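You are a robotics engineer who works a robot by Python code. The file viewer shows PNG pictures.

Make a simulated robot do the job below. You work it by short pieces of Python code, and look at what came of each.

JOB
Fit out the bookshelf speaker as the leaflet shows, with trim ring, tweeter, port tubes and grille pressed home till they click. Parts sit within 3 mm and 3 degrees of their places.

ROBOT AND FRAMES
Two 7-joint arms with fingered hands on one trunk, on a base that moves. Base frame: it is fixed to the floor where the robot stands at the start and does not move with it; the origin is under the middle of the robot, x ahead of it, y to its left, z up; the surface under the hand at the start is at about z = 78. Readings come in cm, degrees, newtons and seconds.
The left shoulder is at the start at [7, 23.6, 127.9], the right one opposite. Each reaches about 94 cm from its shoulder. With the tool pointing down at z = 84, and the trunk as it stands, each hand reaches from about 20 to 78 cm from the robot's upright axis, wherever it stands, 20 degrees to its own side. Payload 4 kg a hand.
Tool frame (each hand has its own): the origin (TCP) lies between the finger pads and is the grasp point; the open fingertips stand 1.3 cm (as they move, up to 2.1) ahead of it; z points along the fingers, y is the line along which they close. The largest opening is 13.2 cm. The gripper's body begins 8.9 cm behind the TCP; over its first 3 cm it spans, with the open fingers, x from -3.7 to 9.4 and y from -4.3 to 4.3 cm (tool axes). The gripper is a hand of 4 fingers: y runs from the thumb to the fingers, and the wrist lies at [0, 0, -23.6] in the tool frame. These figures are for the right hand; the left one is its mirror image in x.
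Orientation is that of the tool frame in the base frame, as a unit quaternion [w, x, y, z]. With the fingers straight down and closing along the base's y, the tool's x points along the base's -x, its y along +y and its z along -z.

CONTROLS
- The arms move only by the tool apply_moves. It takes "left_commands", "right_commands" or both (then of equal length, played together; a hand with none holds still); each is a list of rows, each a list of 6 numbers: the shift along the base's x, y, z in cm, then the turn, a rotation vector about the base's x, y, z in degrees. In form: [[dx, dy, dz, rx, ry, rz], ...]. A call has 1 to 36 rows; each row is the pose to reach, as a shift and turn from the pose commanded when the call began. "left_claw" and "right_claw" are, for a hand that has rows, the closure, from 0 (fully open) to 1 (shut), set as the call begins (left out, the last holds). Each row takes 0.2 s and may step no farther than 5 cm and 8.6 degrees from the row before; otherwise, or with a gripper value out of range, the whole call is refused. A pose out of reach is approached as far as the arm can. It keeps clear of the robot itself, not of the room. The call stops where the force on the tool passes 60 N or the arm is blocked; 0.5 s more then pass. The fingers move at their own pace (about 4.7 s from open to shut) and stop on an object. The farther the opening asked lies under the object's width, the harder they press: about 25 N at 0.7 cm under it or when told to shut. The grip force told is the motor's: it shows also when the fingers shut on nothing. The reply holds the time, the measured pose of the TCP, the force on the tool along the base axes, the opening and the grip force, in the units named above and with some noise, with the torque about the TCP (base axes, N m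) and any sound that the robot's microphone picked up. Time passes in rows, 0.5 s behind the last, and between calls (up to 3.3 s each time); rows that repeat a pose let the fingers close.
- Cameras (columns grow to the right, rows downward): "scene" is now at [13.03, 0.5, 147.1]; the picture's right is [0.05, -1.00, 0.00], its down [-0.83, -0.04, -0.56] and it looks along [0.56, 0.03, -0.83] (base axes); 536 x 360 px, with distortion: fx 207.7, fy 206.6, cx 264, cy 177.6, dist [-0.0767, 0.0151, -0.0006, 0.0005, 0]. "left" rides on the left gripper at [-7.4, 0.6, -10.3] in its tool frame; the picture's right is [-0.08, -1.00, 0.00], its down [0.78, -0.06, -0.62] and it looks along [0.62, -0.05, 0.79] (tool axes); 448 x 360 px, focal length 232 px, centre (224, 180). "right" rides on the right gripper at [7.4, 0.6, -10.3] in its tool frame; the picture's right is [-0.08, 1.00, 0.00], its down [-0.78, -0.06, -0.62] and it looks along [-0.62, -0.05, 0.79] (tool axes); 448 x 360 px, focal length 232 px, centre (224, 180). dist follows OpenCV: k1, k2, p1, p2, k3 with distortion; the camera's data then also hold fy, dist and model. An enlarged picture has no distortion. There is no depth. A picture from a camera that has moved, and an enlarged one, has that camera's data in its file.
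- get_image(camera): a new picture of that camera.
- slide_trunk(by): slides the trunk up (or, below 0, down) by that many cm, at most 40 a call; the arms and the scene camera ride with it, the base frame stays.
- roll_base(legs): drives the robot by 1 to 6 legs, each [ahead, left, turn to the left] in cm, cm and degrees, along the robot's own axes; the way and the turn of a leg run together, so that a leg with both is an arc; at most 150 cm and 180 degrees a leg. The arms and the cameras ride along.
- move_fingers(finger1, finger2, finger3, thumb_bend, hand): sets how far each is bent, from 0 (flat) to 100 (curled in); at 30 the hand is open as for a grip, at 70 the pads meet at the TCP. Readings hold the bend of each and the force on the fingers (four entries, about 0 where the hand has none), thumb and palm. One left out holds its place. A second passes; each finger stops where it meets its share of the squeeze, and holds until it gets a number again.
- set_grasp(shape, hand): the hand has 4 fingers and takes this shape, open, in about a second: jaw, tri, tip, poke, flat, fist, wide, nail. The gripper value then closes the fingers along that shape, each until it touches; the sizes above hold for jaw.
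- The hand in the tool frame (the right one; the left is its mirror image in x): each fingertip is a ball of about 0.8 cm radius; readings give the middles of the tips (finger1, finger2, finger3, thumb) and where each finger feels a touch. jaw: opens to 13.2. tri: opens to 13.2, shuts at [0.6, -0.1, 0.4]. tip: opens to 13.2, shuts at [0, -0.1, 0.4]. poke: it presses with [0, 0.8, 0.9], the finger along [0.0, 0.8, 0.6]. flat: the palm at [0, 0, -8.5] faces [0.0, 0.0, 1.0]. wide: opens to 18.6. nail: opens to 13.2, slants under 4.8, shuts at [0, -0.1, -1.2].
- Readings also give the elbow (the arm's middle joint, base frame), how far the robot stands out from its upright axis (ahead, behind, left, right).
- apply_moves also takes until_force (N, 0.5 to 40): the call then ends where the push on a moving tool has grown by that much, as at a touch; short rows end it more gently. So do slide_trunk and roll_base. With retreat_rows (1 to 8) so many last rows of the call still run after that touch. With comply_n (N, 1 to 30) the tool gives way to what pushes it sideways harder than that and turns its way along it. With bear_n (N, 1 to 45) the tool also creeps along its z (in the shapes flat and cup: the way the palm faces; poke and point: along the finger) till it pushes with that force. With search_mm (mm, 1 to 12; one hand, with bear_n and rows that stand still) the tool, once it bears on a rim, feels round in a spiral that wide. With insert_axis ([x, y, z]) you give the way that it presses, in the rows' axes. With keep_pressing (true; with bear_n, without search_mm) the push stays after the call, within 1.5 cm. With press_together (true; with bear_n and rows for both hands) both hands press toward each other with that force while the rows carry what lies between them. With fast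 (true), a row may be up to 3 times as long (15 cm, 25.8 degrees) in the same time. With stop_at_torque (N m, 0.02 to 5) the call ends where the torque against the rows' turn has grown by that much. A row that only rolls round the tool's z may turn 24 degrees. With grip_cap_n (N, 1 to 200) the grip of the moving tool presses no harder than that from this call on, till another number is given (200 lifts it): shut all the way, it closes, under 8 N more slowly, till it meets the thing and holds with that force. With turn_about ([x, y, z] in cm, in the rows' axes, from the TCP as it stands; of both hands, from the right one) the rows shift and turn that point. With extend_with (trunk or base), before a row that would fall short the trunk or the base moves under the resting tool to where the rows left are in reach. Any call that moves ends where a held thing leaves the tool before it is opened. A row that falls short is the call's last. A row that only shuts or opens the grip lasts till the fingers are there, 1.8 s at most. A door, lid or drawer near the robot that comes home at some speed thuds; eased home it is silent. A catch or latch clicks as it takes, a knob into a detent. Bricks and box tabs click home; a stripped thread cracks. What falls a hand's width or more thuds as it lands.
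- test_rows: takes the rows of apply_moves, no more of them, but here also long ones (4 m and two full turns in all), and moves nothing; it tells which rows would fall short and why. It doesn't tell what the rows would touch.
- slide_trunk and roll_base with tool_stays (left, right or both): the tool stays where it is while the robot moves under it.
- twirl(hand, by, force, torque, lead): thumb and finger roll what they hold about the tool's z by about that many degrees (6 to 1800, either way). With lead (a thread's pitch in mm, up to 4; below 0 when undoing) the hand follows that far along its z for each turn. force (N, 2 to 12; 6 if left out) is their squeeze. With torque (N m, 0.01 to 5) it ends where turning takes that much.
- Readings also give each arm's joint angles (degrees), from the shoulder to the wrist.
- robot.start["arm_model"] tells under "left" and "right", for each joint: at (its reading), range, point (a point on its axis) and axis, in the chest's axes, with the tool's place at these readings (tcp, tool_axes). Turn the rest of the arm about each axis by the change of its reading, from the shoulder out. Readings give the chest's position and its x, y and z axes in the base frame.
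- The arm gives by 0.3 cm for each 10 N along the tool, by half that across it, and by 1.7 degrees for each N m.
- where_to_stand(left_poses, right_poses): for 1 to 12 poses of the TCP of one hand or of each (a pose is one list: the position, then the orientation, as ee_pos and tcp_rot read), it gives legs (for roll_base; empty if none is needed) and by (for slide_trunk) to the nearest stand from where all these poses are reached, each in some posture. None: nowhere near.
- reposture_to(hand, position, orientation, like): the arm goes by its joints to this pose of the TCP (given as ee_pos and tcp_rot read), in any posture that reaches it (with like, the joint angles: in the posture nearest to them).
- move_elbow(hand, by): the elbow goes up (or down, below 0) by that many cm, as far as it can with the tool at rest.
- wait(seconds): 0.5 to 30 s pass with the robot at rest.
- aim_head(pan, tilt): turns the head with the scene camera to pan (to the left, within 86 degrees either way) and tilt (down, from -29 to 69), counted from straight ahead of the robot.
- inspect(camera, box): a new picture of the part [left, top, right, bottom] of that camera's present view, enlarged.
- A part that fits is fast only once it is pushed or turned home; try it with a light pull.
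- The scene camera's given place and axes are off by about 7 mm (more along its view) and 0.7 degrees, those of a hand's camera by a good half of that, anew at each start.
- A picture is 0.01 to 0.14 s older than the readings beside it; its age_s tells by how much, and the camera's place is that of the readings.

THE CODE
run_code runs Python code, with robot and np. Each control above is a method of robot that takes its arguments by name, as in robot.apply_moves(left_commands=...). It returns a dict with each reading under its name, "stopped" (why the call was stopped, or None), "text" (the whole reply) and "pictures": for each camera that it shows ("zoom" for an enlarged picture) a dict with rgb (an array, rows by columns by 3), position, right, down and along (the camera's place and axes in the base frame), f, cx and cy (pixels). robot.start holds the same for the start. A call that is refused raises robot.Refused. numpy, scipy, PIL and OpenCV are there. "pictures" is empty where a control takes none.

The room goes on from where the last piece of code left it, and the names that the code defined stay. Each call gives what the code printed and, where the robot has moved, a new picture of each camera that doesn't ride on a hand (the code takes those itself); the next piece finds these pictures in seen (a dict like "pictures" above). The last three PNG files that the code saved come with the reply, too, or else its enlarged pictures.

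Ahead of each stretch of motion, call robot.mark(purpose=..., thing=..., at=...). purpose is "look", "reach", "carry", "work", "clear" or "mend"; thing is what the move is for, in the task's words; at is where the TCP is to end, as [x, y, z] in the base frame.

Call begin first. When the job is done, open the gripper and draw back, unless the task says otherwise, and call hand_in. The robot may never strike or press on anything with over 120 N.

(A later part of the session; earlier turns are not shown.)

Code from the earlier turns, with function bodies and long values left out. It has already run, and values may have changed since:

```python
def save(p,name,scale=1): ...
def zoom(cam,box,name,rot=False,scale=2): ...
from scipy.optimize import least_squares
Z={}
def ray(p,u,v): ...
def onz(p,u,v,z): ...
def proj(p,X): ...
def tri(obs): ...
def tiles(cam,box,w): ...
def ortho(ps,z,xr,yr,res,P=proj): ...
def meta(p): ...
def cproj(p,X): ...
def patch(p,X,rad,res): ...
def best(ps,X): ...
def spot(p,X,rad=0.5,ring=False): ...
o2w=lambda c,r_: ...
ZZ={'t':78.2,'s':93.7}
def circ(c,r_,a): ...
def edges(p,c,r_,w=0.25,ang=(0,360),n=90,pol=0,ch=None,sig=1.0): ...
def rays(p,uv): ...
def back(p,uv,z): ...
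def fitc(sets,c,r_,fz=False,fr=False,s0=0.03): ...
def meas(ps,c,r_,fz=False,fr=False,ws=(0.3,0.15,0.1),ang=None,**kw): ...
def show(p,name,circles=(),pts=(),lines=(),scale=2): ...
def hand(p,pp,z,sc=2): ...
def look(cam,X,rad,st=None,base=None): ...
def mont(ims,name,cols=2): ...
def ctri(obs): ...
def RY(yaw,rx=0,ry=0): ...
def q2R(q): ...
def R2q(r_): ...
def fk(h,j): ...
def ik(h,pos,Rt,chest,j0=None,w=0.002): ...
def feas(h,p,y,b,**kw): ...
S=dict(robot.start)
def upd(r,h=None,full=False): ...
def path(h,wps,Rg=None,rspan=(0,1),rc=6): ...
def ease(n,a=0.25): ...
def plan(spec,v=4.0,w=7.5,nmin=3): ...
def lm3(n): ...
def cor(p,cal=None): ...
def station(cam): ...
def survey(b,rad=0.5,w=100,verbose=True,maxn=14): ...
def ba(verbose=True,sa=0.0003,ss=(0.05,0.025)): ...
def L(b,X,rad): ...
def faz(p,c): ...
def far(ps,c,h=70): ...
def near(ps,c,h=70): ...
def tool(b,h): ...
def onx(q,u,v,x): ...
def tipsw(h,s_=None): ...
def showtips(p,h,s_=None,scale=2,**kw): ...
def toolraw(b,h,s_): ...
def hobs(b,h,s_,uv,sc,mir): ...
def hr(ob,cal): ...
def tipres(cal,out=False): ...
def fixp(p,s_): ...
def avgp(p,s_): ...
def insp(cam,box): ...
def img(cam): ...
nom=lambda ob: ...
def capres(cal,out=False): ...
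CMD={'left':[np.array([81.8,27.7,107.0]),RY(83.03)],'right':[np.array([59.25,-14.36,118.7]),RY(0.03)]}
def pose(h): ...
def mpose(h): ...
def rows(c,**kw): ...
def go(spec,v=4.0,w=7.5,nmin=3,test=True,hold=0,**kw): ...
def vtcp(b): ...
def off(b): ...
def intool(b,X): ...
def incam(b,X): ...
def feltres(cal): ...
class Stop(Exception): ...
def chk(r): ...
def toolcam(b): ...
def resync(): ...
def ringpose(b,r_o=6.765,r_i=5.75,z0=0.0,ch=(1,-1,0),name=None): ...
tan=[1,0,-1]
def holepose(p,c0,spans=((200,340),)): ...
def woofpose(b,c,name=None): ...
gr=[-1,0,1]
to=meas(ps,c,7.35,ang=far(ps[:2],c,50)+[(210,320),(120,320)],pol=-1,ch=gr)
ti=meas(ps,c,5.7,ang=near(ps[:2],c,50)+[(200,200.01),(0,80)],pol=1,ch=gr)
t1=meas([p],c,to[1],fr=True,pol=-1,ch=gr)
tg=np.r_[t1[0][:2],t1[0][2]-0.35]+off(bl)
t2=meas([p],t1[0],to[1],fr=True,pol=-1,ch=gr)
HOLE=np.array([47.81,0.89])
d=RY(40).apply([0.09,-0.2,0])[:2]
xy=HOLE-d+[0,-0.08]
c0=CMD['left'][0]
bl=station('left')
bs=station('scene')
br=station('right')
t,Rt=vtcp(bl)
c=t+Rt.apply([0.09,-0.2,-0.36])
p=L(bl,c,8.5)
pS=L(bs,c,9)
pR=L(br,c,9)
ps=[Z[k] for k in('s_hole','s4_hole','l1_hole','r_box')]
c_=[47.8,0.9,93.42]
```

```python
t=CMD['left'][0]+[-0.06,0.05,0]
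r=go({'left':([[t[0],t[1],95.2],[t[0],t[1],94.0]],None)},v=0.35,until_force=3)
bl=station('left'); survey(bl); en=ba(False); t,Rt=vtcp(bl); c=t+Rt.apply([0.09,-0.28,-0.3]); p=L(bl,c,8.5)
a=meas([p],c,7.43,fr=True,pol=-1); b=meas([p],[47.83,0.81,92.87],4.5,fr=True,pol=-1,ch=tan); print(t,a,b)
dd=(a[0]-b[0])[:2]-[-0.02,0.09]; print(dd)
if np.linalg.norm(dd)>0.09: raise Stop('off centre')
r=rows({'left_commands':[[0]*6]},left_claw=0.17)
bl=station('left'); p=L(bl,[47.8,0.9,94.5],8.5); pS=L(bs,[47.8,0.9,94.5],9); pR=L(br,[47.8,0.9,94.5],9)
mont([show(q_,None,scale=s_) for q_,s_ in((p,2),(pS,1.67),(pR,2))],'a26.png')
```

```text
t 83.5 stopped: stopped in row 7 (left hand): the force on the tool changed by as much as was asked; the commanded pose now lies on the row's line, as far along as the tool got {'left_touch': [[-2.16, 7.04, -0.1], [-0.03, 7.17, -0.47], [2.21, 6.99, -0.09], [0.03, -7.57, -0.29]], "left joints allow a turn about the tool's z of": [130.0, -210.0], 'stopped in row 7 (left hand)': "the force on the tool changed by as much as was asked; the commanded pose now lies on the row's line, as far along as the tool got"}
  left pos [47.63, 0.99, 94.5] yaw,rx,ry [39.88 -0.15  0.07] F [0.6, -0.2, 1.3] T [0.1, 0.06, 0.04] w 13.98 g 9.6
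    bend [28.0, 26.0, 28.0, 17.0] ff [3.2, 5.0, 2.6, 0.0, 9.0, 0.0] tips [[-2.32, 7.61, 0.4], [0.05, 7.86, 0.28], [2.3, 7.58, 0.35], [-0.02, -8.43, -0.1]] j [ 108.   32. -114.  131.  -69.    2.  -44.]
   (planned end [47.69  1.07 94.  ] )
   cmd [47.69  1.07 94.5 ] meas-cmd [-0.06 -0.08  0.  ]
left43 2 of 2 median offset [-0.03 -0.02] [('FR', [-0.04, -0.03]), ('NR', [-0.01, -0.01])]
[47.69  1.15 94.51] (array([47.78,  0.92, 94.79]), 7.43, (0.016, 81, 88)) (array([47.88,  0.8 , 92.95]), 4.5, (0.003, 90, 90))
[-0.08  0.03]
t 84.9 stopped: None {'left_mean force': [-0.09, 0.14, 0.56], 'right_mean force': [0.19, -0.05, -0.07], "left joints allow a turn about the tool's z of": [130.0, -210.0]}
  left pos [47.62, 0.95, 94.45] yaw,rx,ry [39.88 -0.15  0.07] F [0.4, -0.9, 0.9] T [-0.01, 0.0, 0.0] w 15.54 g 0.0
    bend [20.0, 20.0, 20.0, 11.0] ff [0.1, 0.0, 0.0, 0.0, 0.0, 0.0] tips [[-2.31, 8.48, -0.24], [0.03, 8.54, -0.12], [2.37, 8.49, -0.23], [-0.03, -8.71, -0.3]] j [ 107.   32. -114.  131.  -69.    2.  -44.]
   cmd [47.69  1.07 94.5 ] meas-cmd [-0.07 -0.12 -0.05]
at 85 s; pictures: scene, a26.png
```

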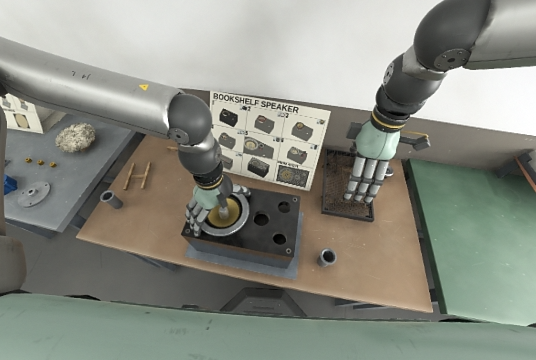

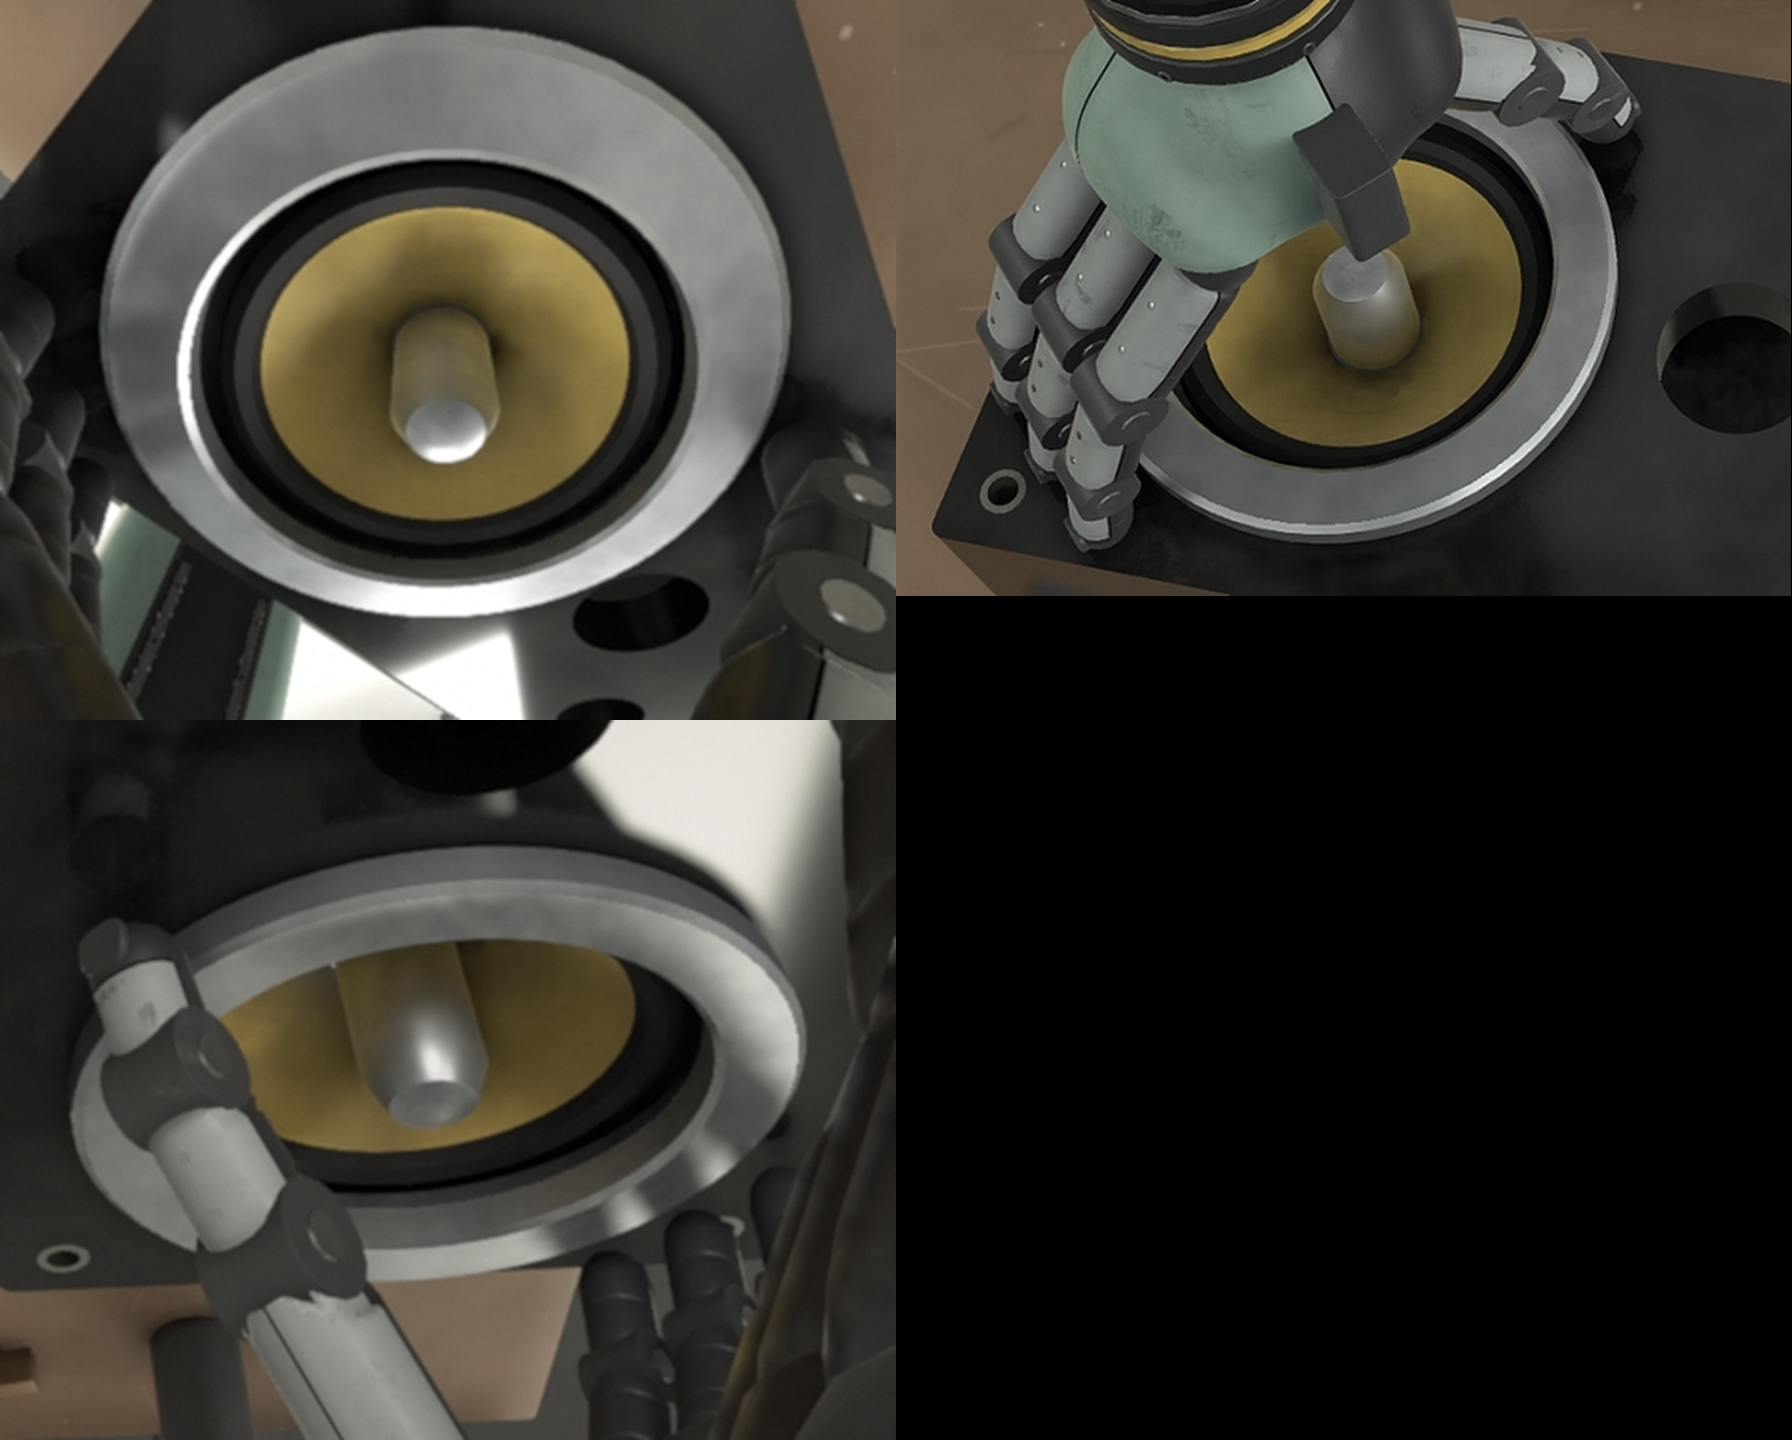

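```python
def fit3d(sets,c,r_):
    rs=[rays(p_,e) for p_,e in sets]
    def f(x):
        n=np.array([x[3],x[4],1.]); return np.concatenate([np.linalg.norm(o+d*(((x[:3]-o)@n)/(d@n))[:,None]-x[:3],axis=1)-r_ for o,d in rs])
    s_=least_squares(f,np.r_[c,0,0],loss='cauchy',f_scale=0.02); x=s_.x
    return x[:3],np.degrees(x[3:]),round(float(np.median(abs(s_.fun))),3)
def trimpose(p,pS,pR,c=(47.82,0.9,94.4)):
    a=meas([p],c,7.43,fr=True,pol=-1); c=a[0]
    e=edges(p,c,7.43,0.2,pol=-1,n=180); print('left only',a,fit3d([(p,e)],c,7.43))
    ci=c+[0,0,0.09]; sets=[(q_,edges(q_,ci,5.65,0.25,near([q_],ci,60)[0],pol=1,ch=(0,0,1))) for q_ in(p,pS,pR) if q_ is not None]
    print('inner edge all',fit3d(sets,ci,5.65))
    print('cone',meas([p],[47.83,0.81,92.87],4.5,fr=True,pol=-1,ch=tan))
survey(bl); en=ba(False); trimpose(p,pS,pR)
```

```text
left44 2 of 2 median offset [-0.06  0.08] [('FR', [-0.09, 0.06]), ('NR', [-0.03, 0.11])]
left only (array([47.78,  0.84, 94.28]), 7.43, (0.01, 89, 90)) (array([47.79,  0.85, 94.25]), array([0.17, 0.24]), 0.007)
inner edge all (array([47.78,  0.83, 94.34]), array([0.15, 0.82]), 0.007)
cone (array([47.84,  0.78, 92.96]), 4.5, (0.003, 90, 90))
at 85 s; pictures: 563_zoom.png, 564_zoom.png, 565_zoom.png
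```

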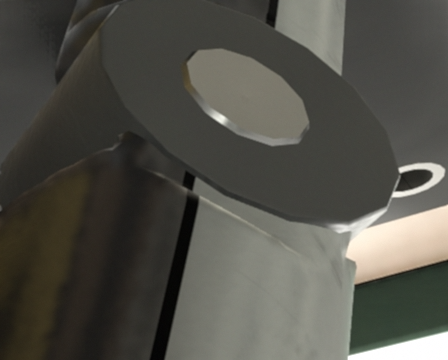

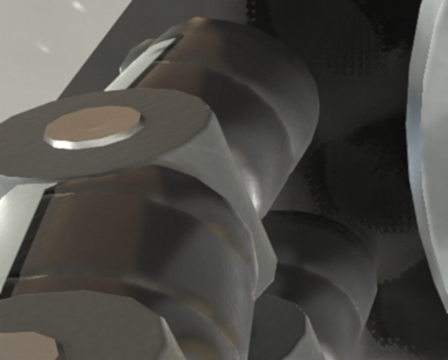

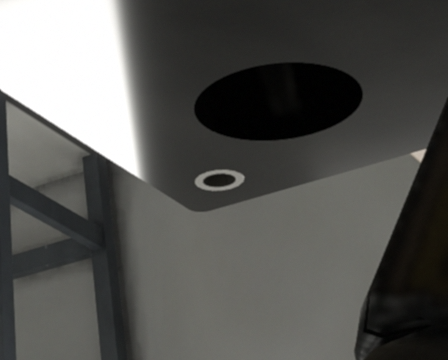

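```python
robot.mark(purpose='work',thing='trim ring',at=[47.8,1.0,95.5])
chk(rows({'left_commands':[[0.02,-0.04,0.8,0,0,0],[0.05,-0.08,1.6,0,0,0]]}))
chk(rows({'left_commands':[[0]*6]},left_claw=0.40,grip_cap_n=200))
r=rows({'left_commands':[[0,0,-0.2*(i+1),0,0,0] for i in range(13)]},until_force=35); print(r['text'])
bl=station('left'); survey(bl,maxn=3); en=ba(False); p=L(bl,[47.8,0.9,94.5],8.5); pS=L(bs,[47.8,0.9,94.5],9); pR=L(br,[47.8,0.9,94.5],9)
trimpose(p,pS,pR)
mont([show(q_,None,scale=s_) for q_,s_ in((p,2),(pS,1.67),(pR,2))],'a27.png')
```

```text
t 85.7 stopped: None {"left joints allow a turn about the tool's z of": [130.0, -210.0]}
  left pos [47.67, 0.96, 96.13] yaw,rx,ry [39.88 -0.15  0.07] F [-0.3, -0.4, 0.4] T [-0.01, 0.0, -0.03] w 15.54 g 0.1
    bend [20.0, 20.0, 20.0, 11.0] ff [0.1, 0.1, 0.0, 0.1, 0.0, 0.0] tips [[-2.31, 8.48, -0.24], [0.03, 8.54, -0.12], [2.37, 8.49, -0.23], [-0.03, -8.71, -0.3]] j [ 109.   32. -113.  132.  -70.    4.  -44.]
   cmd [47.74  0.99 96.1 ] meas-cmd [-0.07 -0.03  0.03]
t 87.6 stopped: None {'left_mean force': [-0.09, 0.0, 0.08], 'right_mean force': [0.02, 0.0, -0.17], "left joints allow a turn about the tool's z of": [130.0, -210.0]}
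  left pos [47.7, 0.94, 96.12] yaw,rx,ry [39.88 -0.15  0.07] F [-0.1, 0.5, -0.1] T [0.0, 0.04, 0.02] w 11.08 g 0.1
    bend [36.0, 36.0, 36.0, 37.0] ff [0.0, 0.0, 0.0, 0.1, 0.0, 0.0] tips [[-2.3, 6.3, 0.49], [-0.08, 6.41, 0.46], [2.29, 6.25, 0.47], [0.05, -6.57, 0.39]] j [ 109.   32. -113.  131.  -70.    4.  -44.]
   cmd [47.74  0.99 96.1 ] meas-cmd [-0.04 -0.05  0.02]
t 90.3 stopped: stopped in row 11 (left hand): the force on the tool changed by as much as was asked; the commanded pose now lies on the row's line, as far along as the tool got {'left_touch': [[-2.26, 6.78, 1.24], [-0.06, 6.82, 1.38], [2.29, 6.7, 1.41], [0.01, -6.59, 1.3]], "left joints allow a turn about the tool's z of": [130.0, -210.0], 'heard': 'snap', 'stopped in row 11 (left hand)': "the force on the tool changed by as much as was asked; the commanded pose now lies on the row's line, as far along as the tool got"}
  left pos [47.81, 0.9, 95.64] yaw,rx,ry [39.73  0.18  0.19] F [1.3, 1.4, 3.2] T [0.12, 0.08, -0.08] w 11.24 g 0.1
    bend [37.0, 37.0, 37.0, 36.0] ff [0.9, 1.0, 0.9, 0.0, 0.6, 0.1] tips [[-2.3, 6.22, 0.58], [0.05, 6.28, 0.61], [2.3, 6.35, 0.58], [-0.03, -6.73, 0.29]] j [ 108.   32. -113.  131.  -70.    4.  -44.]
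   (planned end [47.74  0.99 93.5 ] )
   cmd [47.74  0.99 95.64] meas-cmd [ 0.07 -0.09  0.  ]
time: 90.3
left_ee_pos: [47.81, 0.9, 95.64]
left_tcp_rot: [-0.001, -0.34, 0.941, 0.002]
left_ft_force: [1.3, 1.4, 3.2]
left_wrist_torque: [0.12, 0.08, -0.08]
left_gripper_width: 11.24
left_grip_force: 0.1
left_shape: wide
left_bend: [37.0, 37.0, 37.0, 36.0]
left_finger forces: [0.9, 1.0, 0.9, 0.0, 0.6, 0.1]
left_fingertips: [[-2.3, 6.22, 0.58], [0.05, 6.28, 0.61], [2.3, 6.35, 0.58], [-0.03, -6.73, 0.29]]
left_touch: [[-2.26, 6.78, 1.24], [-0.06, 6.82, 1.38], [2.29, 6.7, 1.41], [0.01, -6.59, 1.3]]
left_joint angles: [108.3, 32.0, -112.8, 130.9, -70.5, 3.6, -44.0]
left_elbow: [46.55, 27.4, 136.3]
right_ee_pos: [53.83, -32.16, 107.26]
right_tcp_rot: [0.001, -0.661, 0.75, 0.001]
right_ft_force: [-0.2, 0.2, 0.7]
right_wrist_torque: [0.0, 0.01, 0.02]
right_gripper_width: 13.18
right_grip_force: 0.1
right_shape: jaw
right_bend: [30.0, 30.0, 30.0, 30.0]
right_finger forces: [0.0, 0.1, 0.0, 0.0, 0.0, 0.0]
right_fingertips: [[2.34, 7.4, 0.54], [0.08, 7.42, 0.47], [-2.27, 7.41, 0.53], [-0.03, -7.58, 0.39]]
right_joint angles: [135.8, 39.1, -126.9, 124.6, -66.2, 25.0, -3.2]
right_elbow: [38.15, -55.29, 147.08]
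left joints allow a turn about the tool's z of: [130.0, -210.0]
trunk travel left (down, up): [-75.8, 18.2]
robot x, y, heading: [9.75, -11.6, 0.4]
stands out: [53.0, 28.8, 47.0, 51.6]
chest position: [9.92, -12.1, 127.93]
chest axes: [[1.0, 0.0028, -0.0035], [-0.0028, 1.0, 0.0004], [0.0035, -0.0004, 1.0]]
head pan, tilt: [2.9, 55.6]
heard: snap
stopped in row 11 (left hand): the force on the tool changed by as much as was asked; the commanded pose now lies on the row's line, as far along as the tool got
left45 1 of 1 median offset [0.01 0.11] [('NR', [0.01, 0.11])]
left only (array([47.76,  0.83, 94.16]), 7.43, (0.004, 75, 82)) (array([47.76,  0.84, 94.15]), array([0.08, 0.12]), 0.005)
inner edge all (array([47.77,  0.82, 94.27]), array([0.21, 0.31]), 0.011)
cone (array([47.81,  0.79, 92.97]), 4.5, (0.003, 90, 90))
at 90 s; pictures: scene, a27.png
```

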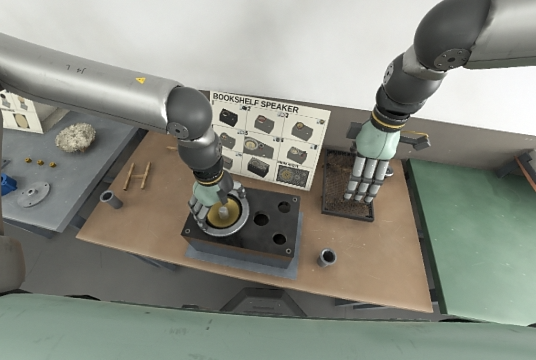

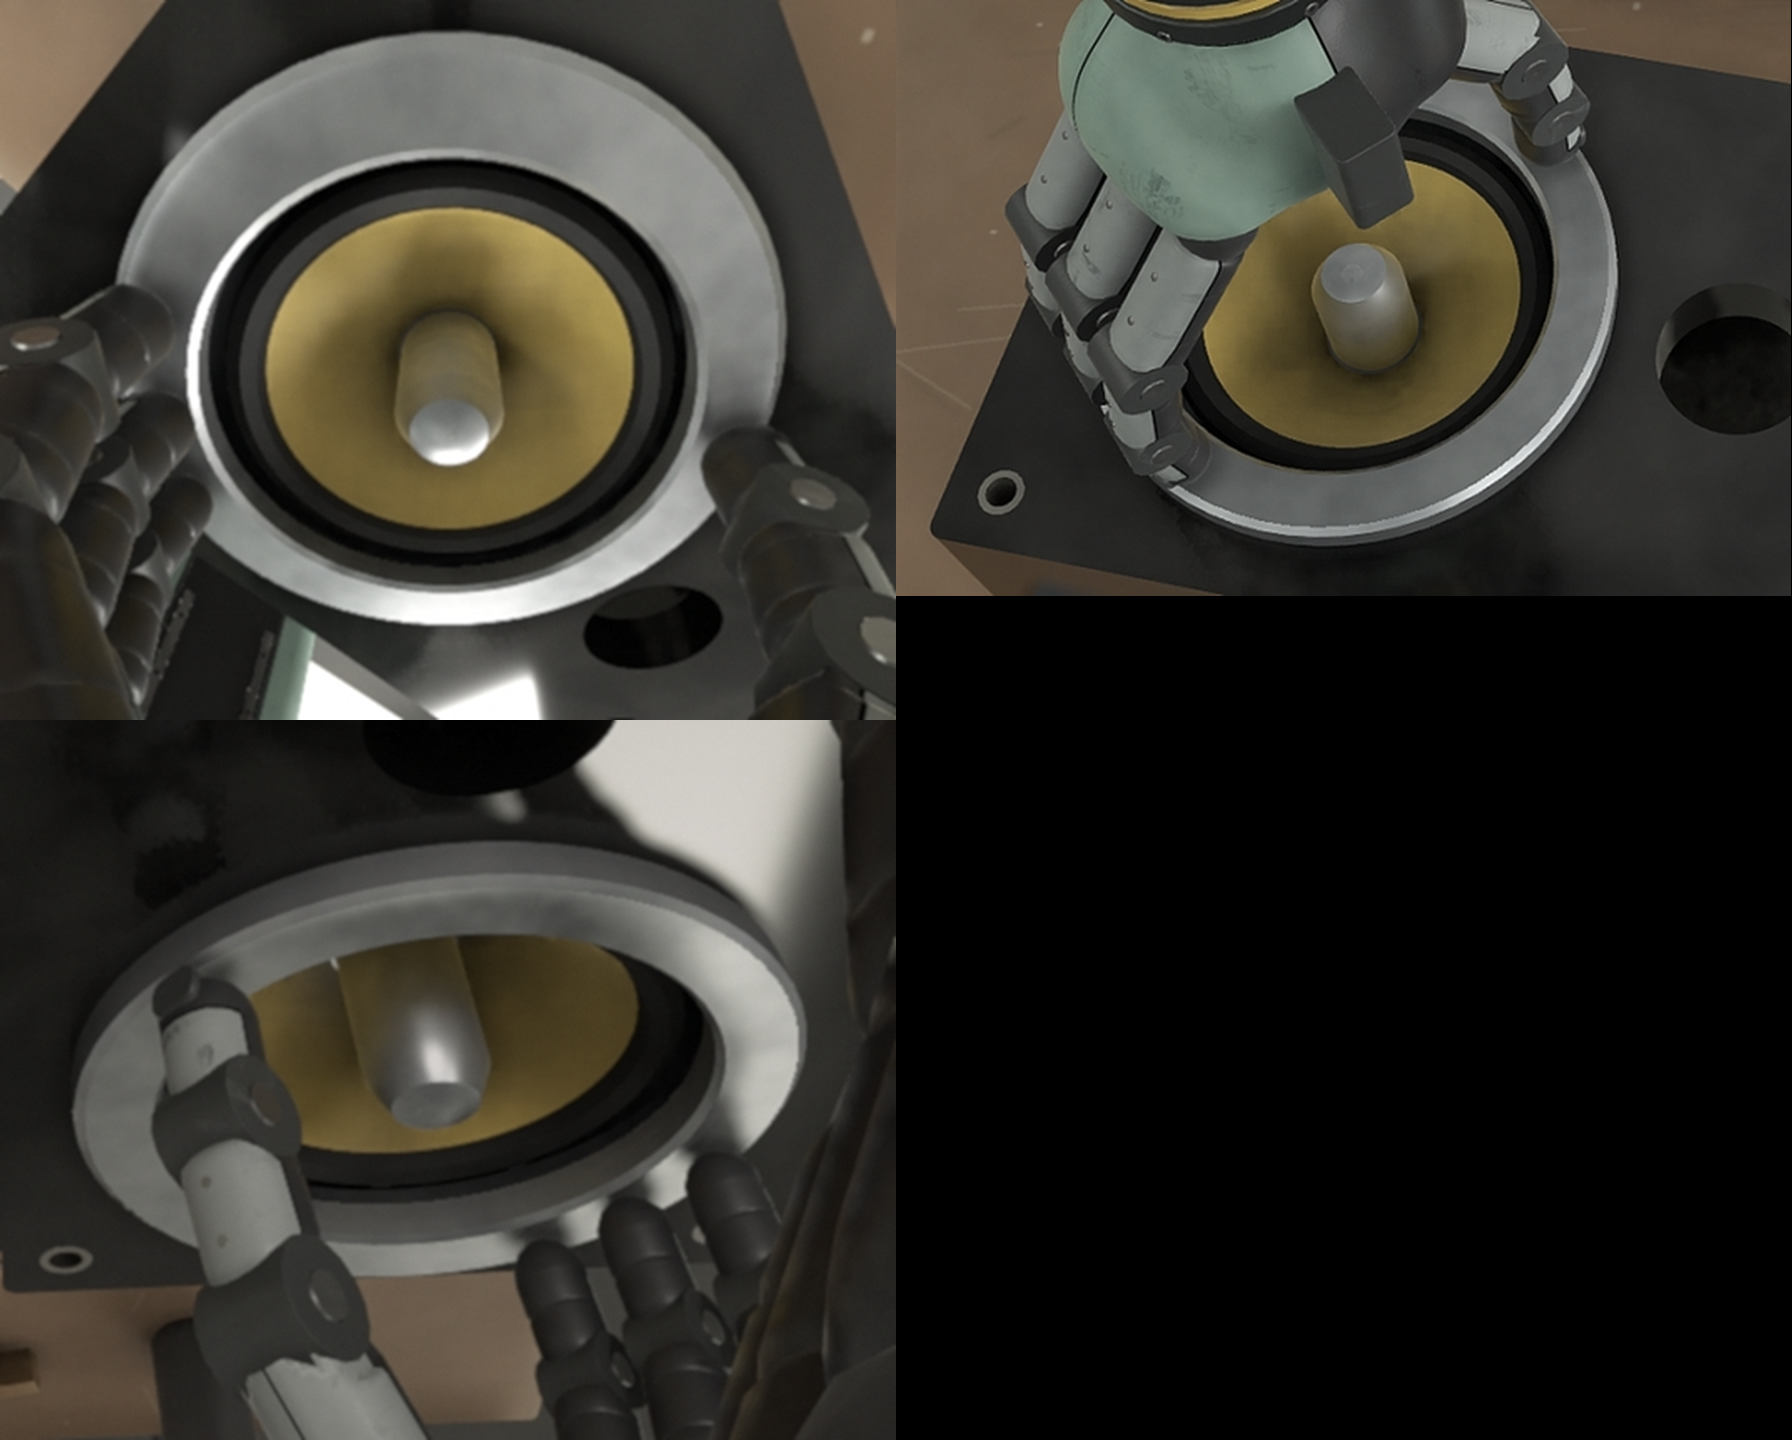

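```python
robot.mark(purpose='work',thing='trim ring',at=[47.7,1.0,94.6])
chk(rows({'left_commands':[[0,0,0.35,0,0,0]]*7},left_claw=0.165))
if S['left_gripper_width']<15.2: print('still opening')
t=CMD['left'][0]
r=go({'left':([[t[0]-0.04,t[1]+0.03,94.56]],None)},v=0.7,until_force=3)
r=rows({'left_commands':[[0]*6]},left_claw=1,grip_cap_n=12)
r=rows({'left_commands':[[0,0,0.1*(i+1),0,0,0] for i in range(5)]},until_force=5)
bl=station('left'); p=L(bl,[47.8,0.9,94.5],8.5); pS=L(bs,[47.8,0.9,94.5],9); pR=L(br,[47.8,0.9,94.5],9)
trimpose(p,pS,pR)
mont([show(q_,None,scale=s_) for q_,s_ in((p,2),(pR,2))],'a28.png')
```

```text
t 91.9 stopped: None {'left_mean force': [0.02, 0.04, 0.09], 'right_mean force': [-0.02, 0.04, -0.16], "left joints allow a turn about the tool's z of": [130.0, -210.0]}
  left pos [47.86, 0.88, 95.84] yaw,rx,ry [39.88  0.    0.  ] F [-0.1, 0.6, -0.2] T [-0.02, 0.03, 0.02] w 15.51 g 0.1
    bend [20.0, 20.0, 20.0, 10.0] ff [0.1, 0.0, 0.1, 0.0, 0.1, 0.0] tips [[-2.29, 8.51, -0.04], [0.0, 8.46, -0.07], [2.29, 8.47, -0.21], [0.0, -8.67, -0.45]] j [ 108.   32. -112.  131.  -70.    4.  -44.]
   cmd [47.74  0.99 95.99] meas-cmd [ 0.12 -0.11 -0.15]
t 92.9 stopped: None {"left joints allow a turn about the tool's z of": [130.0, -210.0]}
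  left pos [47.9, 0.93, 94.51] yaw,rx,ry [39.88  0.    0.  ] F [-1.4, -0.8, 0.3] T [-0.01, -0.04, 0.01] w 15.51 g 0.0
    bend [20.0, 20.0, 20.0, 10.0] ff [0.1, 0.0, 0.1, 0.1, 0.1, 0.1] tips [[-2.29, 8.51, -0.04], [0.0, 8.46, -0.07], [2.29, 8.47, -0.21], [0.0, -8.67, -0.45]] j [ 107.   32. -114.  130.  -70.    2.  -44.]
   cmd [47.7   1.02 94.56] meas-cmd [ 0.2  -0.09 -0.05]
t 94.8 stopped: None {'left_mean force': [-0.18, 0.38, 1.15], 'left_touch': [[-2.21, 7.0, 0.26], [-0.01, 7.38, 0.38], [2.14, 7.08, 0.37], [-0.01, -7.47, 0.36]], 'right_mean force': [0.1, 0.14, -0.16], "left joints allow a turn about the tool's z of": [130.0, -210.0]}
  left pos [47.77, 1.0, 94.6] yaw,rx,ry [39.88 -0.11 -0.04] F [-0.8, 0.6, 3.7] T [-0.03, 0.04, -0.06] w 13.93 g 12.0
    bend [28.0, 25.0, 28.0, 25.0] ff [4.0, 2.8, 5.0, 0.0, 10.2, 0.0] tips [[-2.29, 7.56, 0.42], [0.02, 7.84, 0.3], [2.22, 7.6, 0.42], [0.05, -8.0, 0.07]] j [ 107.   32. -114.  131.  -70.    2.  -44.]
   cmd [47.7   1.02 94.56] meas-cmd [ 0.07 -0.02  0.04]
t 96.2 stopped: None {'left_touch': [[-2.12, 6.97, 0.54], [-0.02, 7.17, 0.47], [2.05, 6.85, 0.56], [0.01, -7.59, 0.67]], "left joints allow a turn about the tool's z of": [130.0, -210.0]}
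  left pos [47.75, 1.11, 94.94] yaw,rx,ry [39.77 -0.61 -0.34] F [-2.4, 2.3, 0.8] T [-0.35, -0.31, -0.05] w 13.57 g 5.1
    bend [30.0, 26.0, 30.0, 28.0] ff [3.2, 1.6, 4.5, 0.0, 6.9, 0.0] tips [[-2.23, 7.46, 0.5], [0.04, 7.78, 0.31], [2.31, 7.53, 0.53], [0.01, -7.85, 0.12]] j [ 107.   33. -113.  131.  -70.    2.  -44.]
   cmd [47.7   1.02 95.06] meas-cmd [ 0.05  0.09 -0.12]
left only (array([47.79,  0.85, 94.18]), 7.43, (0.009, 80, 86)) (array([47.8 ,  0.85, 94.16]), array([0.16, 0.25]), 0.005)
inner edge all (array([47.79,  0.83, 94.22]), array([0.27, 0.52]), 0.008)
cone (array([47.84,  0.81, 92.99]), 4.5, (0.003, 90, 90))
at 96 s; pictures: scene, a28.png
```

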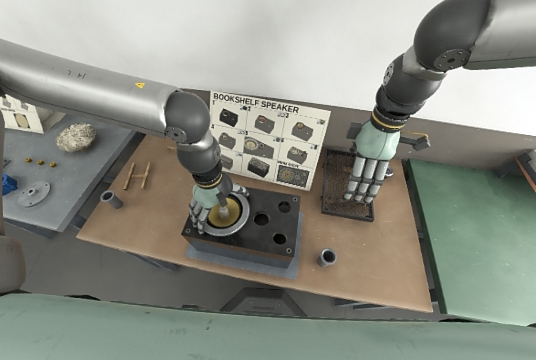

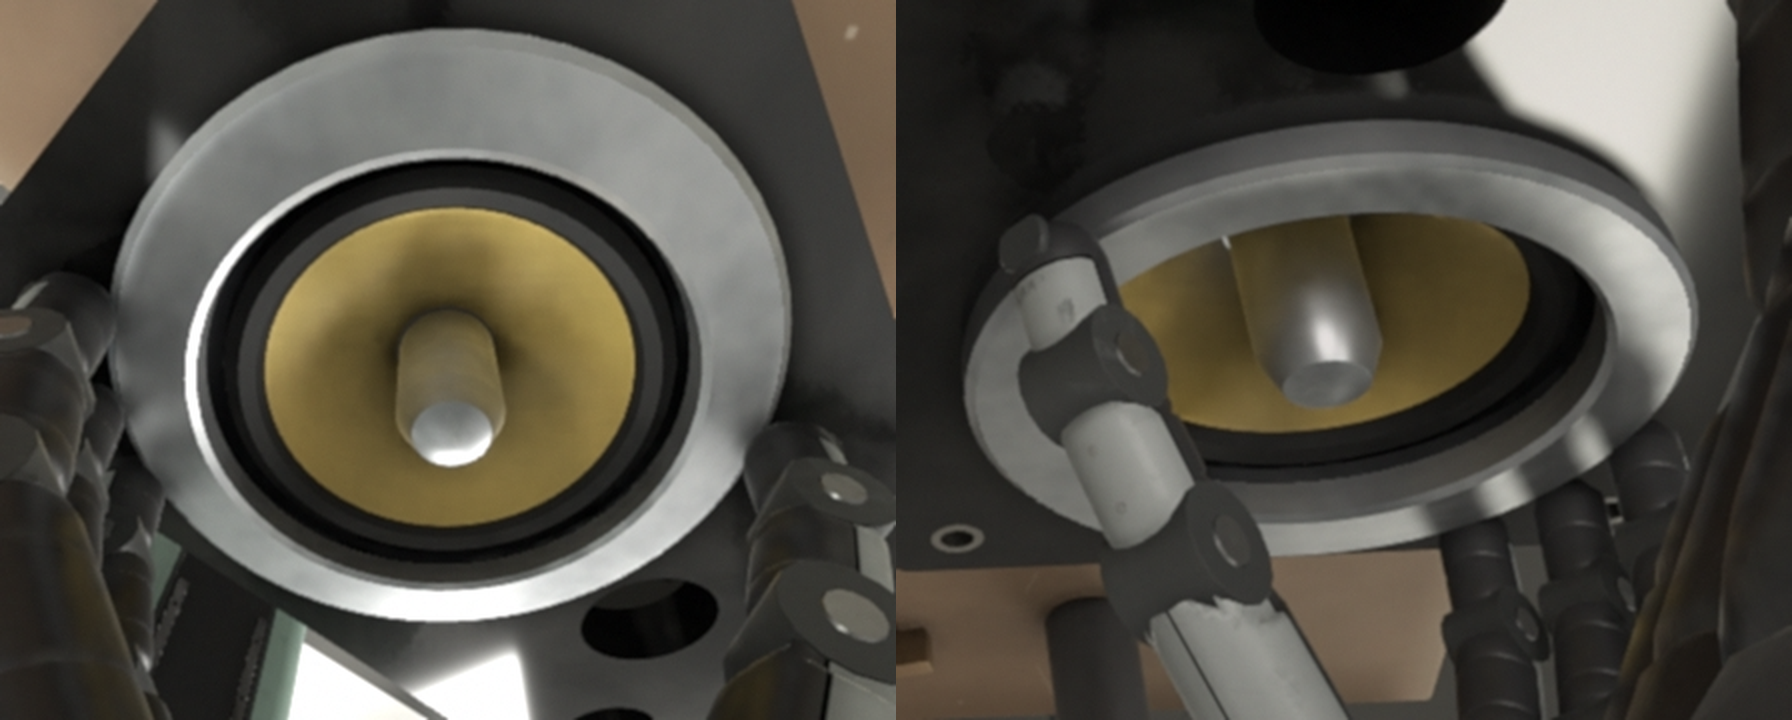

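```python
robot.mark(purpose='clear',thing='trim ring',at=[48,3,98])
chk(rows({'left_commands':[[0,0,0.05,0,0,0],[0,0,0.4,0,0,0],[0,0.2,1.3,0,0,0],[0.1,0.9,2.4,0,0,0],[0.3,2,3.0,0,0,0]]},left_claw=0.17))
bs=station('scene'); survey(bs); en=ba(False); ZT=ZZ['s']-0.03
pT=L(bs,[75.5,-58.5,81],5); pU=L(bs,[54.2,44.5,83],5); pV=L(bs,[39,-29.6,83],5); pH=L(bs,[46,-13,93.4],7)
tw=fitc([(Z['s_tw'],(np.array([(341,790),(385,762),(467,822),(420,851)])-[0,540])/1.5),(Z['r_tw'],(np.array([(1014,790),(1075,747),(1226,838),(1160,884)])-[804,540])/1.5)],[75,-58,82],3,s0=.2); print('tweeter',tw)
t2=meas([Z['s_t2'],Z['r_t2'],pV],[39.2,-29.8,85.35],2.4,ang=far([Z['s_t2'],Z['r_t2'],pV],[39,-30,85],80),pol=-1,ch=gr); print('tube2',t2)
t1=meas([Z['s_t1'],pU],[54.3,44.6,t2[0][2]],t2[1],fz=True,fr=True,ang=far([Z['s_t1'],pU],[54,44,85],80)); print('tube1',t1)
HO={}
for n,c,r_ in(('tw',[46.45,-10,ZT],2.25),('far',[50.15,-16.35,ZT],1.85),('near',[41.2,-15.2,ZT],1.85)):
    HO[n]=meas([pH],c,r_,fz=True,pol=1,ang=near([pH],c,110)); print(n,HO[n],meas([pH],c,r_,fz=True))
mont([show(pT,None,circles=[tw[:2]],scale=1.5),show(pU,None,circles=[t1[:2]],scale=1.5),show(pV,None,circles=[t2[:2]],scale=1.5),show(pH,None,circles=[h_[:2] for h_ in HO.values()],scale=1.5)],'a29.png')
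c=plan({'left':([[51,22,99],[54.3,44.6,96],[54.3,44.6,89]],RY(40)),'right':([[75.5,-58.6,94],[75.5,-58.6,85]],RY(83))}); print(robot.test_rows(**c)['text'])
c=plan({'right':([[75.5,-58.6,94],[75.5,-58.6,81]],RY(83))}); print(robot.test_rows(**c)['text'])
```

```text
t 98.7 stopped: None {"left joints allow a turn about the tool's z of": [120.0, -220.0]}
  left pos [47.86, 3.1, 97.91] yaw,rx,ry [39.99 -0.19  0.18] F [0.6, 0.2, 0.8] T [0.02, -0.02, 0.01] w 15.6 g 0.0
    bend [20.0, 20.0, 20.0, 9.0] ff [0.1, 0.1, 0.0, 0.1, 0.0, 0.1] tips [[-2.33, 8.5, -0.22], [0.08, 8.43, -0.1], [2.29, 8.55, -0.12], [0.0, -8.64, -0.29]] j [ 111.   37. -111.  133.  -72.    6.  -46.]
   cmd [48.    3.02 98.06] meas-cmd [-0.14  0.08 -0.15]
scene47 25 of 25 median offset [0.01 0.  ] [('NR', [0.01, -0.01]), ('NL', [-0.01, -0.03]), ('FR', [0.01, -0.02])]
tweeter (array([ 75.28, -58.7 ,  81.32]), np.float64(2.9509531484176494), (0.028, 8, 8))
tube2 (array([ 39.11, -29.85,  85.35]), np.float64(2.398395419987795), (0.007, 270, 270))
tube1 (array([54.32, 44.57, 85.35]), np.float64(2.398395419987795), (0.003, 180, 180))
tw (array([ 46.31, -10.03,  93.42]), np.float64(2.170432900267881), (0.017, 74, 81)) (array([ 46.4 , -10.02,  93.42]), np.float64(2.2545630066678637), (0.004, 85, 87))
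far (array([ 50.1 , -16.36,  93.42]), np.float64(1.8509994284317313), (0.003, 90, 90)) (array([ 50.1 , -16.36,  93.42]), np.float64(1.8513350390511605), (0.003, 90, 90))
near (array([ 41.13, -15.18,  93.42]), np.float64(1.79574308636386), (0.012, 78, 82)) (array([ 41.2 , -15.19,  93.42]), np.float64(1.8550784089387522), (0.004, 82, 88))
every row is in reach
left fingertips at the last pose, as now bent (base frame): [[50.6, 52.6, 89.0], [48.8, 51.1, 88.9], [47.1, 49.6, 88.9], [59.8, 38.0, 89.1]]
right fingertips at the last pose, as now bent (base frame): [[68.0, -60.0, 84.4], [68.3, -57.7, 84.4], [68.6, -55.4, 84.4], [83.1, -59.5, 84.5]]
every row is in reach
right fingertips at the last pose, as now bent (base frame): [[68.0, -60.0, 80.4], [68.3, -57.7, 80.4], [68.6, -55.4, 80.4], [83.1, -59.5, 80.5]]
at 99 s; pictures: scene, a29.png
```

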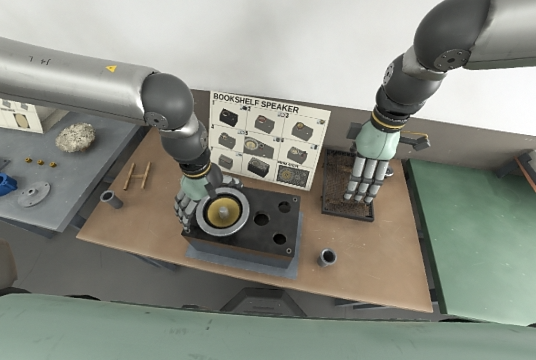

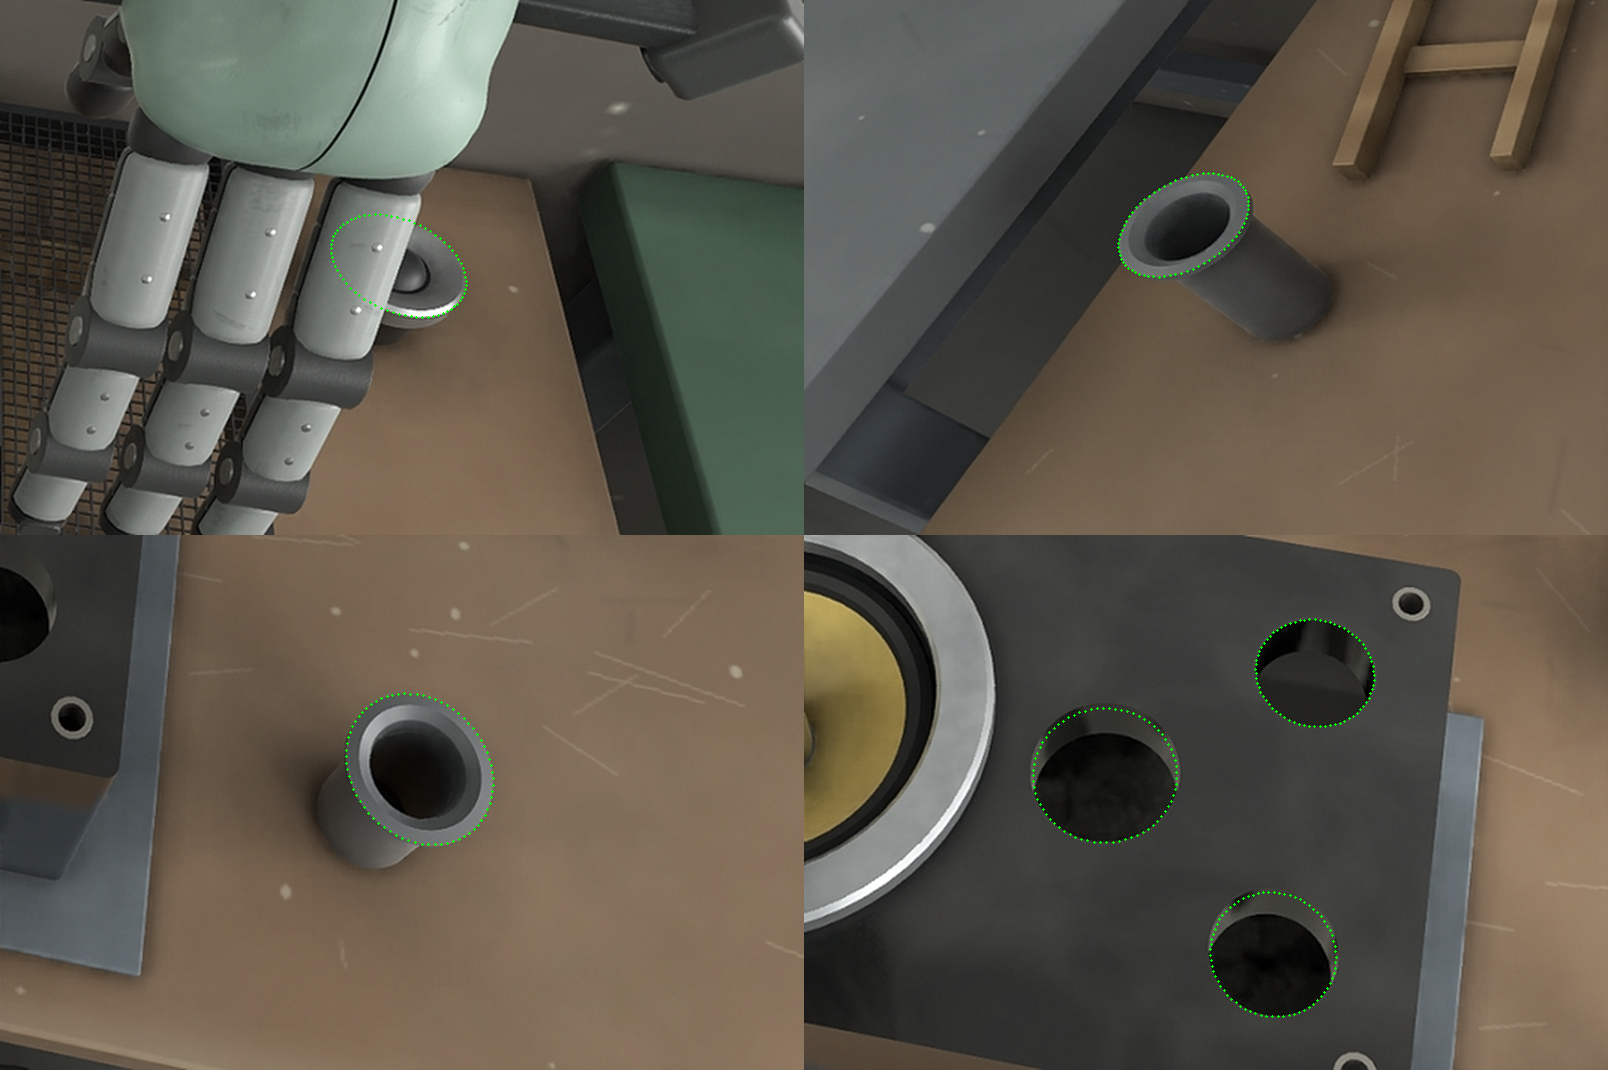

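```python
HO={'tw':np.array([46.40,-10.02,93.42]),'far':np.array([50.10,-16.36,93.42]),'near':np.array([41.20,-15.19,93.42])}
robot.mark(purpose='reach',thing='tweeter',at=[75.3,-58.7,81.2])
chk(go({'left':([[54.3,44.6,98],[54.3,44.6,88.5]],RY(40)),'right':([[75.25,-58.7,94],[75.25,-58.7,84.5]],RY(83))},left_claw=0.65,right_claw=0.42))
br=station('right'); survey(br); bl=station('left'); survey(bl); bs=station('scene'); survey(bs); en=ba(False)
pR=L(br,tw[0],4); p=L(bl,t1[0],4); print(vtcp(br)[0],off(br),vtcp(bl)[0],off(bl))
twr=meas([pR,Z['s_tw'],Z['r_tw']],tw[0],3.0,pol=-1,ch=gr,ang=far([pR,Z['s_tw'],Z['r_tw']],tw[0],75)); print(twr)
t1l=meas([p],t1[0],2.4,fr=True,pol=-1,ch=gr,ang=far([p],t1[0],90)); print(t1l)
mont([showtips(pR,'right',circles=[twr[:2]]),showtips(p,'left',circles=[t1l[:2]])],'a30.png')
```

```text
t 102.9 stopped: None {"left joints allow a turn about the tool's z of": [40.0, -300.0], "right joints allow a turn about the tool's z of": [250.0, -110.0]}
  left pos [54.34, 44.69, 88.32] yaw,rx,ry [39.99 -0.04  0.11] F [0.0, 0.2, -0.3] T [-0.02, -0.03, 0.04] w 6.58 g 0.0
    bend [51.0, 50.0, 50.0, 50.0] ff [0.0, 0.0, 0.0, 0.0, 0.0, 0.0] tips [[-2.31, 4.02, 0.52], [0.09, 4.0, 0.52], [2.33, 4.03, 0.57], [-0.05, -4.29, 0.45]] j [ 108.   76. -129.   87.  -69.    6. -130.]
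  right pos [75.52, -58.74, 84.37] yaw,rx,ry [82.78  0.16 -0.01] F [0.3, -0.5, -0.2] T [-0.01, -0.03, 0.0] w 7.68 g 0.0
    bend [47.0, 47.0, 47.0, 47.0] ff [0.0, 0.1, 0.0, 0.1, 0.2, 0.1] tips [[2.34, 4.63, 0.55], [-0.02, 4.62, 0.45], [-2.3, 4.57, 0.48], [-0.02, -4.85, 0.44]] j [  86.   29. -129.   31.  -63.   32.  -72.]
   cmd [54.3 44.6 88.5] meas-cmd [ 0.04  0.09 -0.18]
   cmd [ 75.25 -58.7   84.5 ] meas-cmd [ 0.27 -0.04 -0.13]
right48 1 of 1 median offset [ 0.07 -0.04] []
left49 4 of 4 median offset [ 0.08 -0.04] []
scene50 36 of 36 median offset [-0.  0.] [('FL', [0.01, -0.01]), ('NR', [0.0, -0.01]), ('NL', [0.0, -0.01]), ('FR', [-0.0, -0.02])]
[ 75.55 -58.73  84.4 ] [-0.3   0.03  0.1 ] [54.24 44.68 88.31] [ 0.06 -0.08  0.19]
(array([ 75.08, -58.56,  81.65]), np.float64(2.821069022292646), (0.012, 268, 270))
(array([54.33, 44.56, 85.33]), 2.4, (0.0, 90, 90))
at 103 s; pictures: scene, a30.png
```

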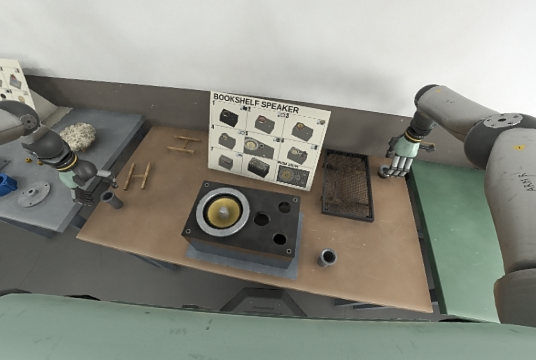

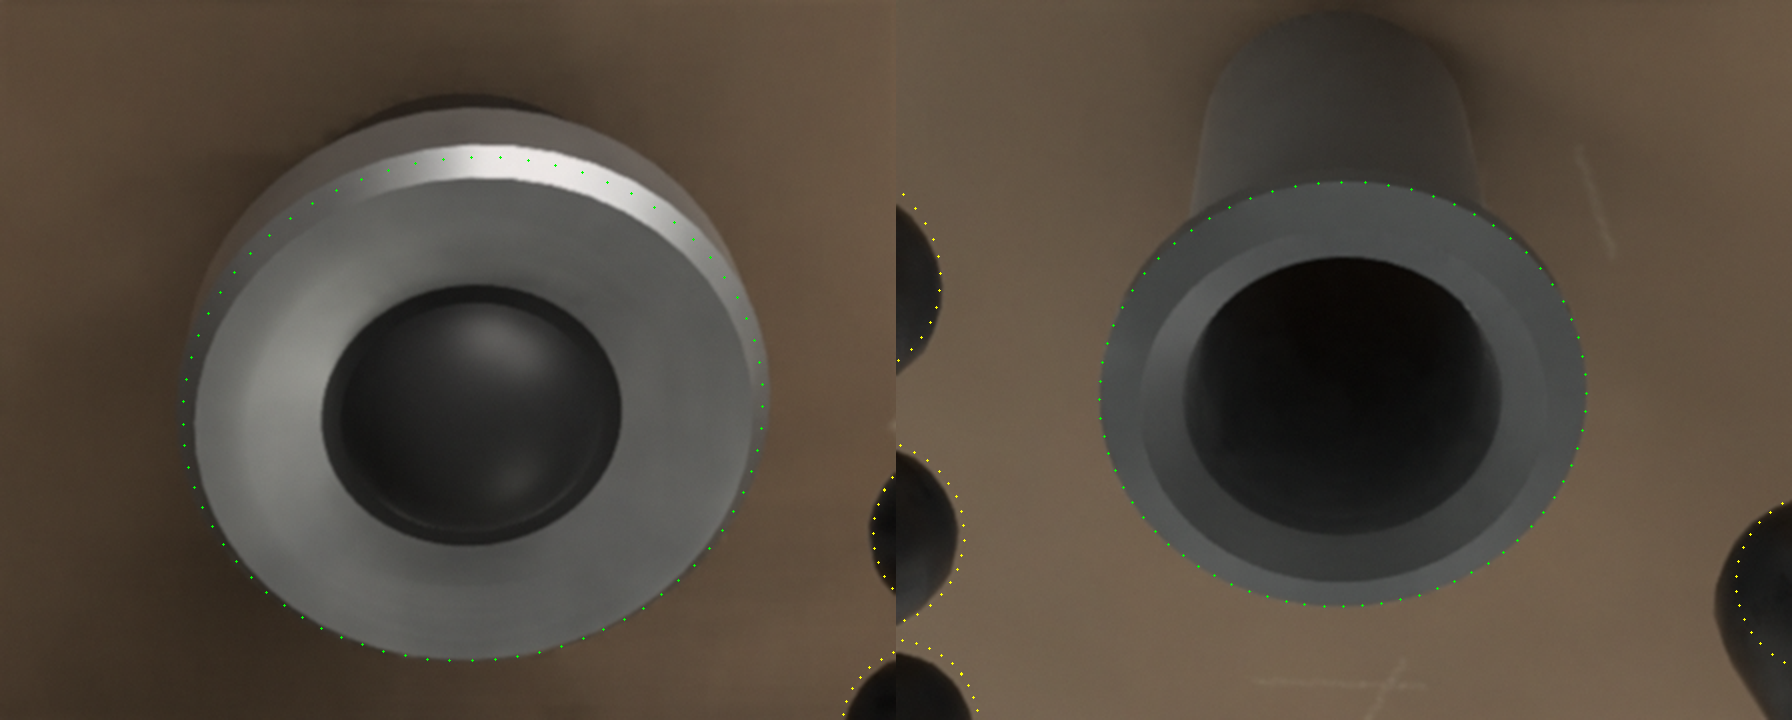

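```python
Z['r48_tw']=pR; Z['l49_t1']=p
ps=[pR,Z['s_tw'],Z['r_tw']]
a=meas(ps,[75.2,-58.65,81.1],1.45,pol=1); print('dark',a)
for n,pp in(('top',[(195,420),(480,178),(752,410),(465,659),(290,255),(670,245)]),('chamf',[(178,410),(480,144),(769,400),(300,205),(660,200)]),('fl bottom',[(475,108),(330,143),(620,143),(235,222),(715,222)]),('body bot',[(470,94),(400,103),(540,104)])):
    o,d=rays(pR,np.array(pp)/2)
    s_=least_squares(lambda x: np.hypot(*((o+d*((x[0]-o[2])/d[:,2])[:,None])[:,:2]-a[0][:2]).T)-x[1],[81,2.8]); print(n,s_.x,abs(s_.fun).max())
print(np.linalg.norm(back(pR,np.array([(470,94),(400,103),(540,104)])/2,ZZ['t'])[:,:2]-a[0][:2],axis=1))
c=a[0]
mont([show(q_,None,circles=[a[:2],([c[0],c[1],81.2],2.95),([c[0],c[1],80.45],2.95),([c[0],c[1],78.05],2.17)],scale=1.6) for q_ in ps],'a31.png')
```

```text
dark (array([ 75.07, -58.55,  81.35]), np.float64(1.4923533673631488), (0.004, 260, 265))
top [81.79  2.68] 0.05592979141899246
chamf [81.55  2.89] 0.03009600336220286
fl bottom [80.73  2.94] 0.012183676028351353
body bot [79.08  2.49] 0.0054550108593853786
[2.12 2.14 2.17]
at 103 s; pictures: a31.png
```

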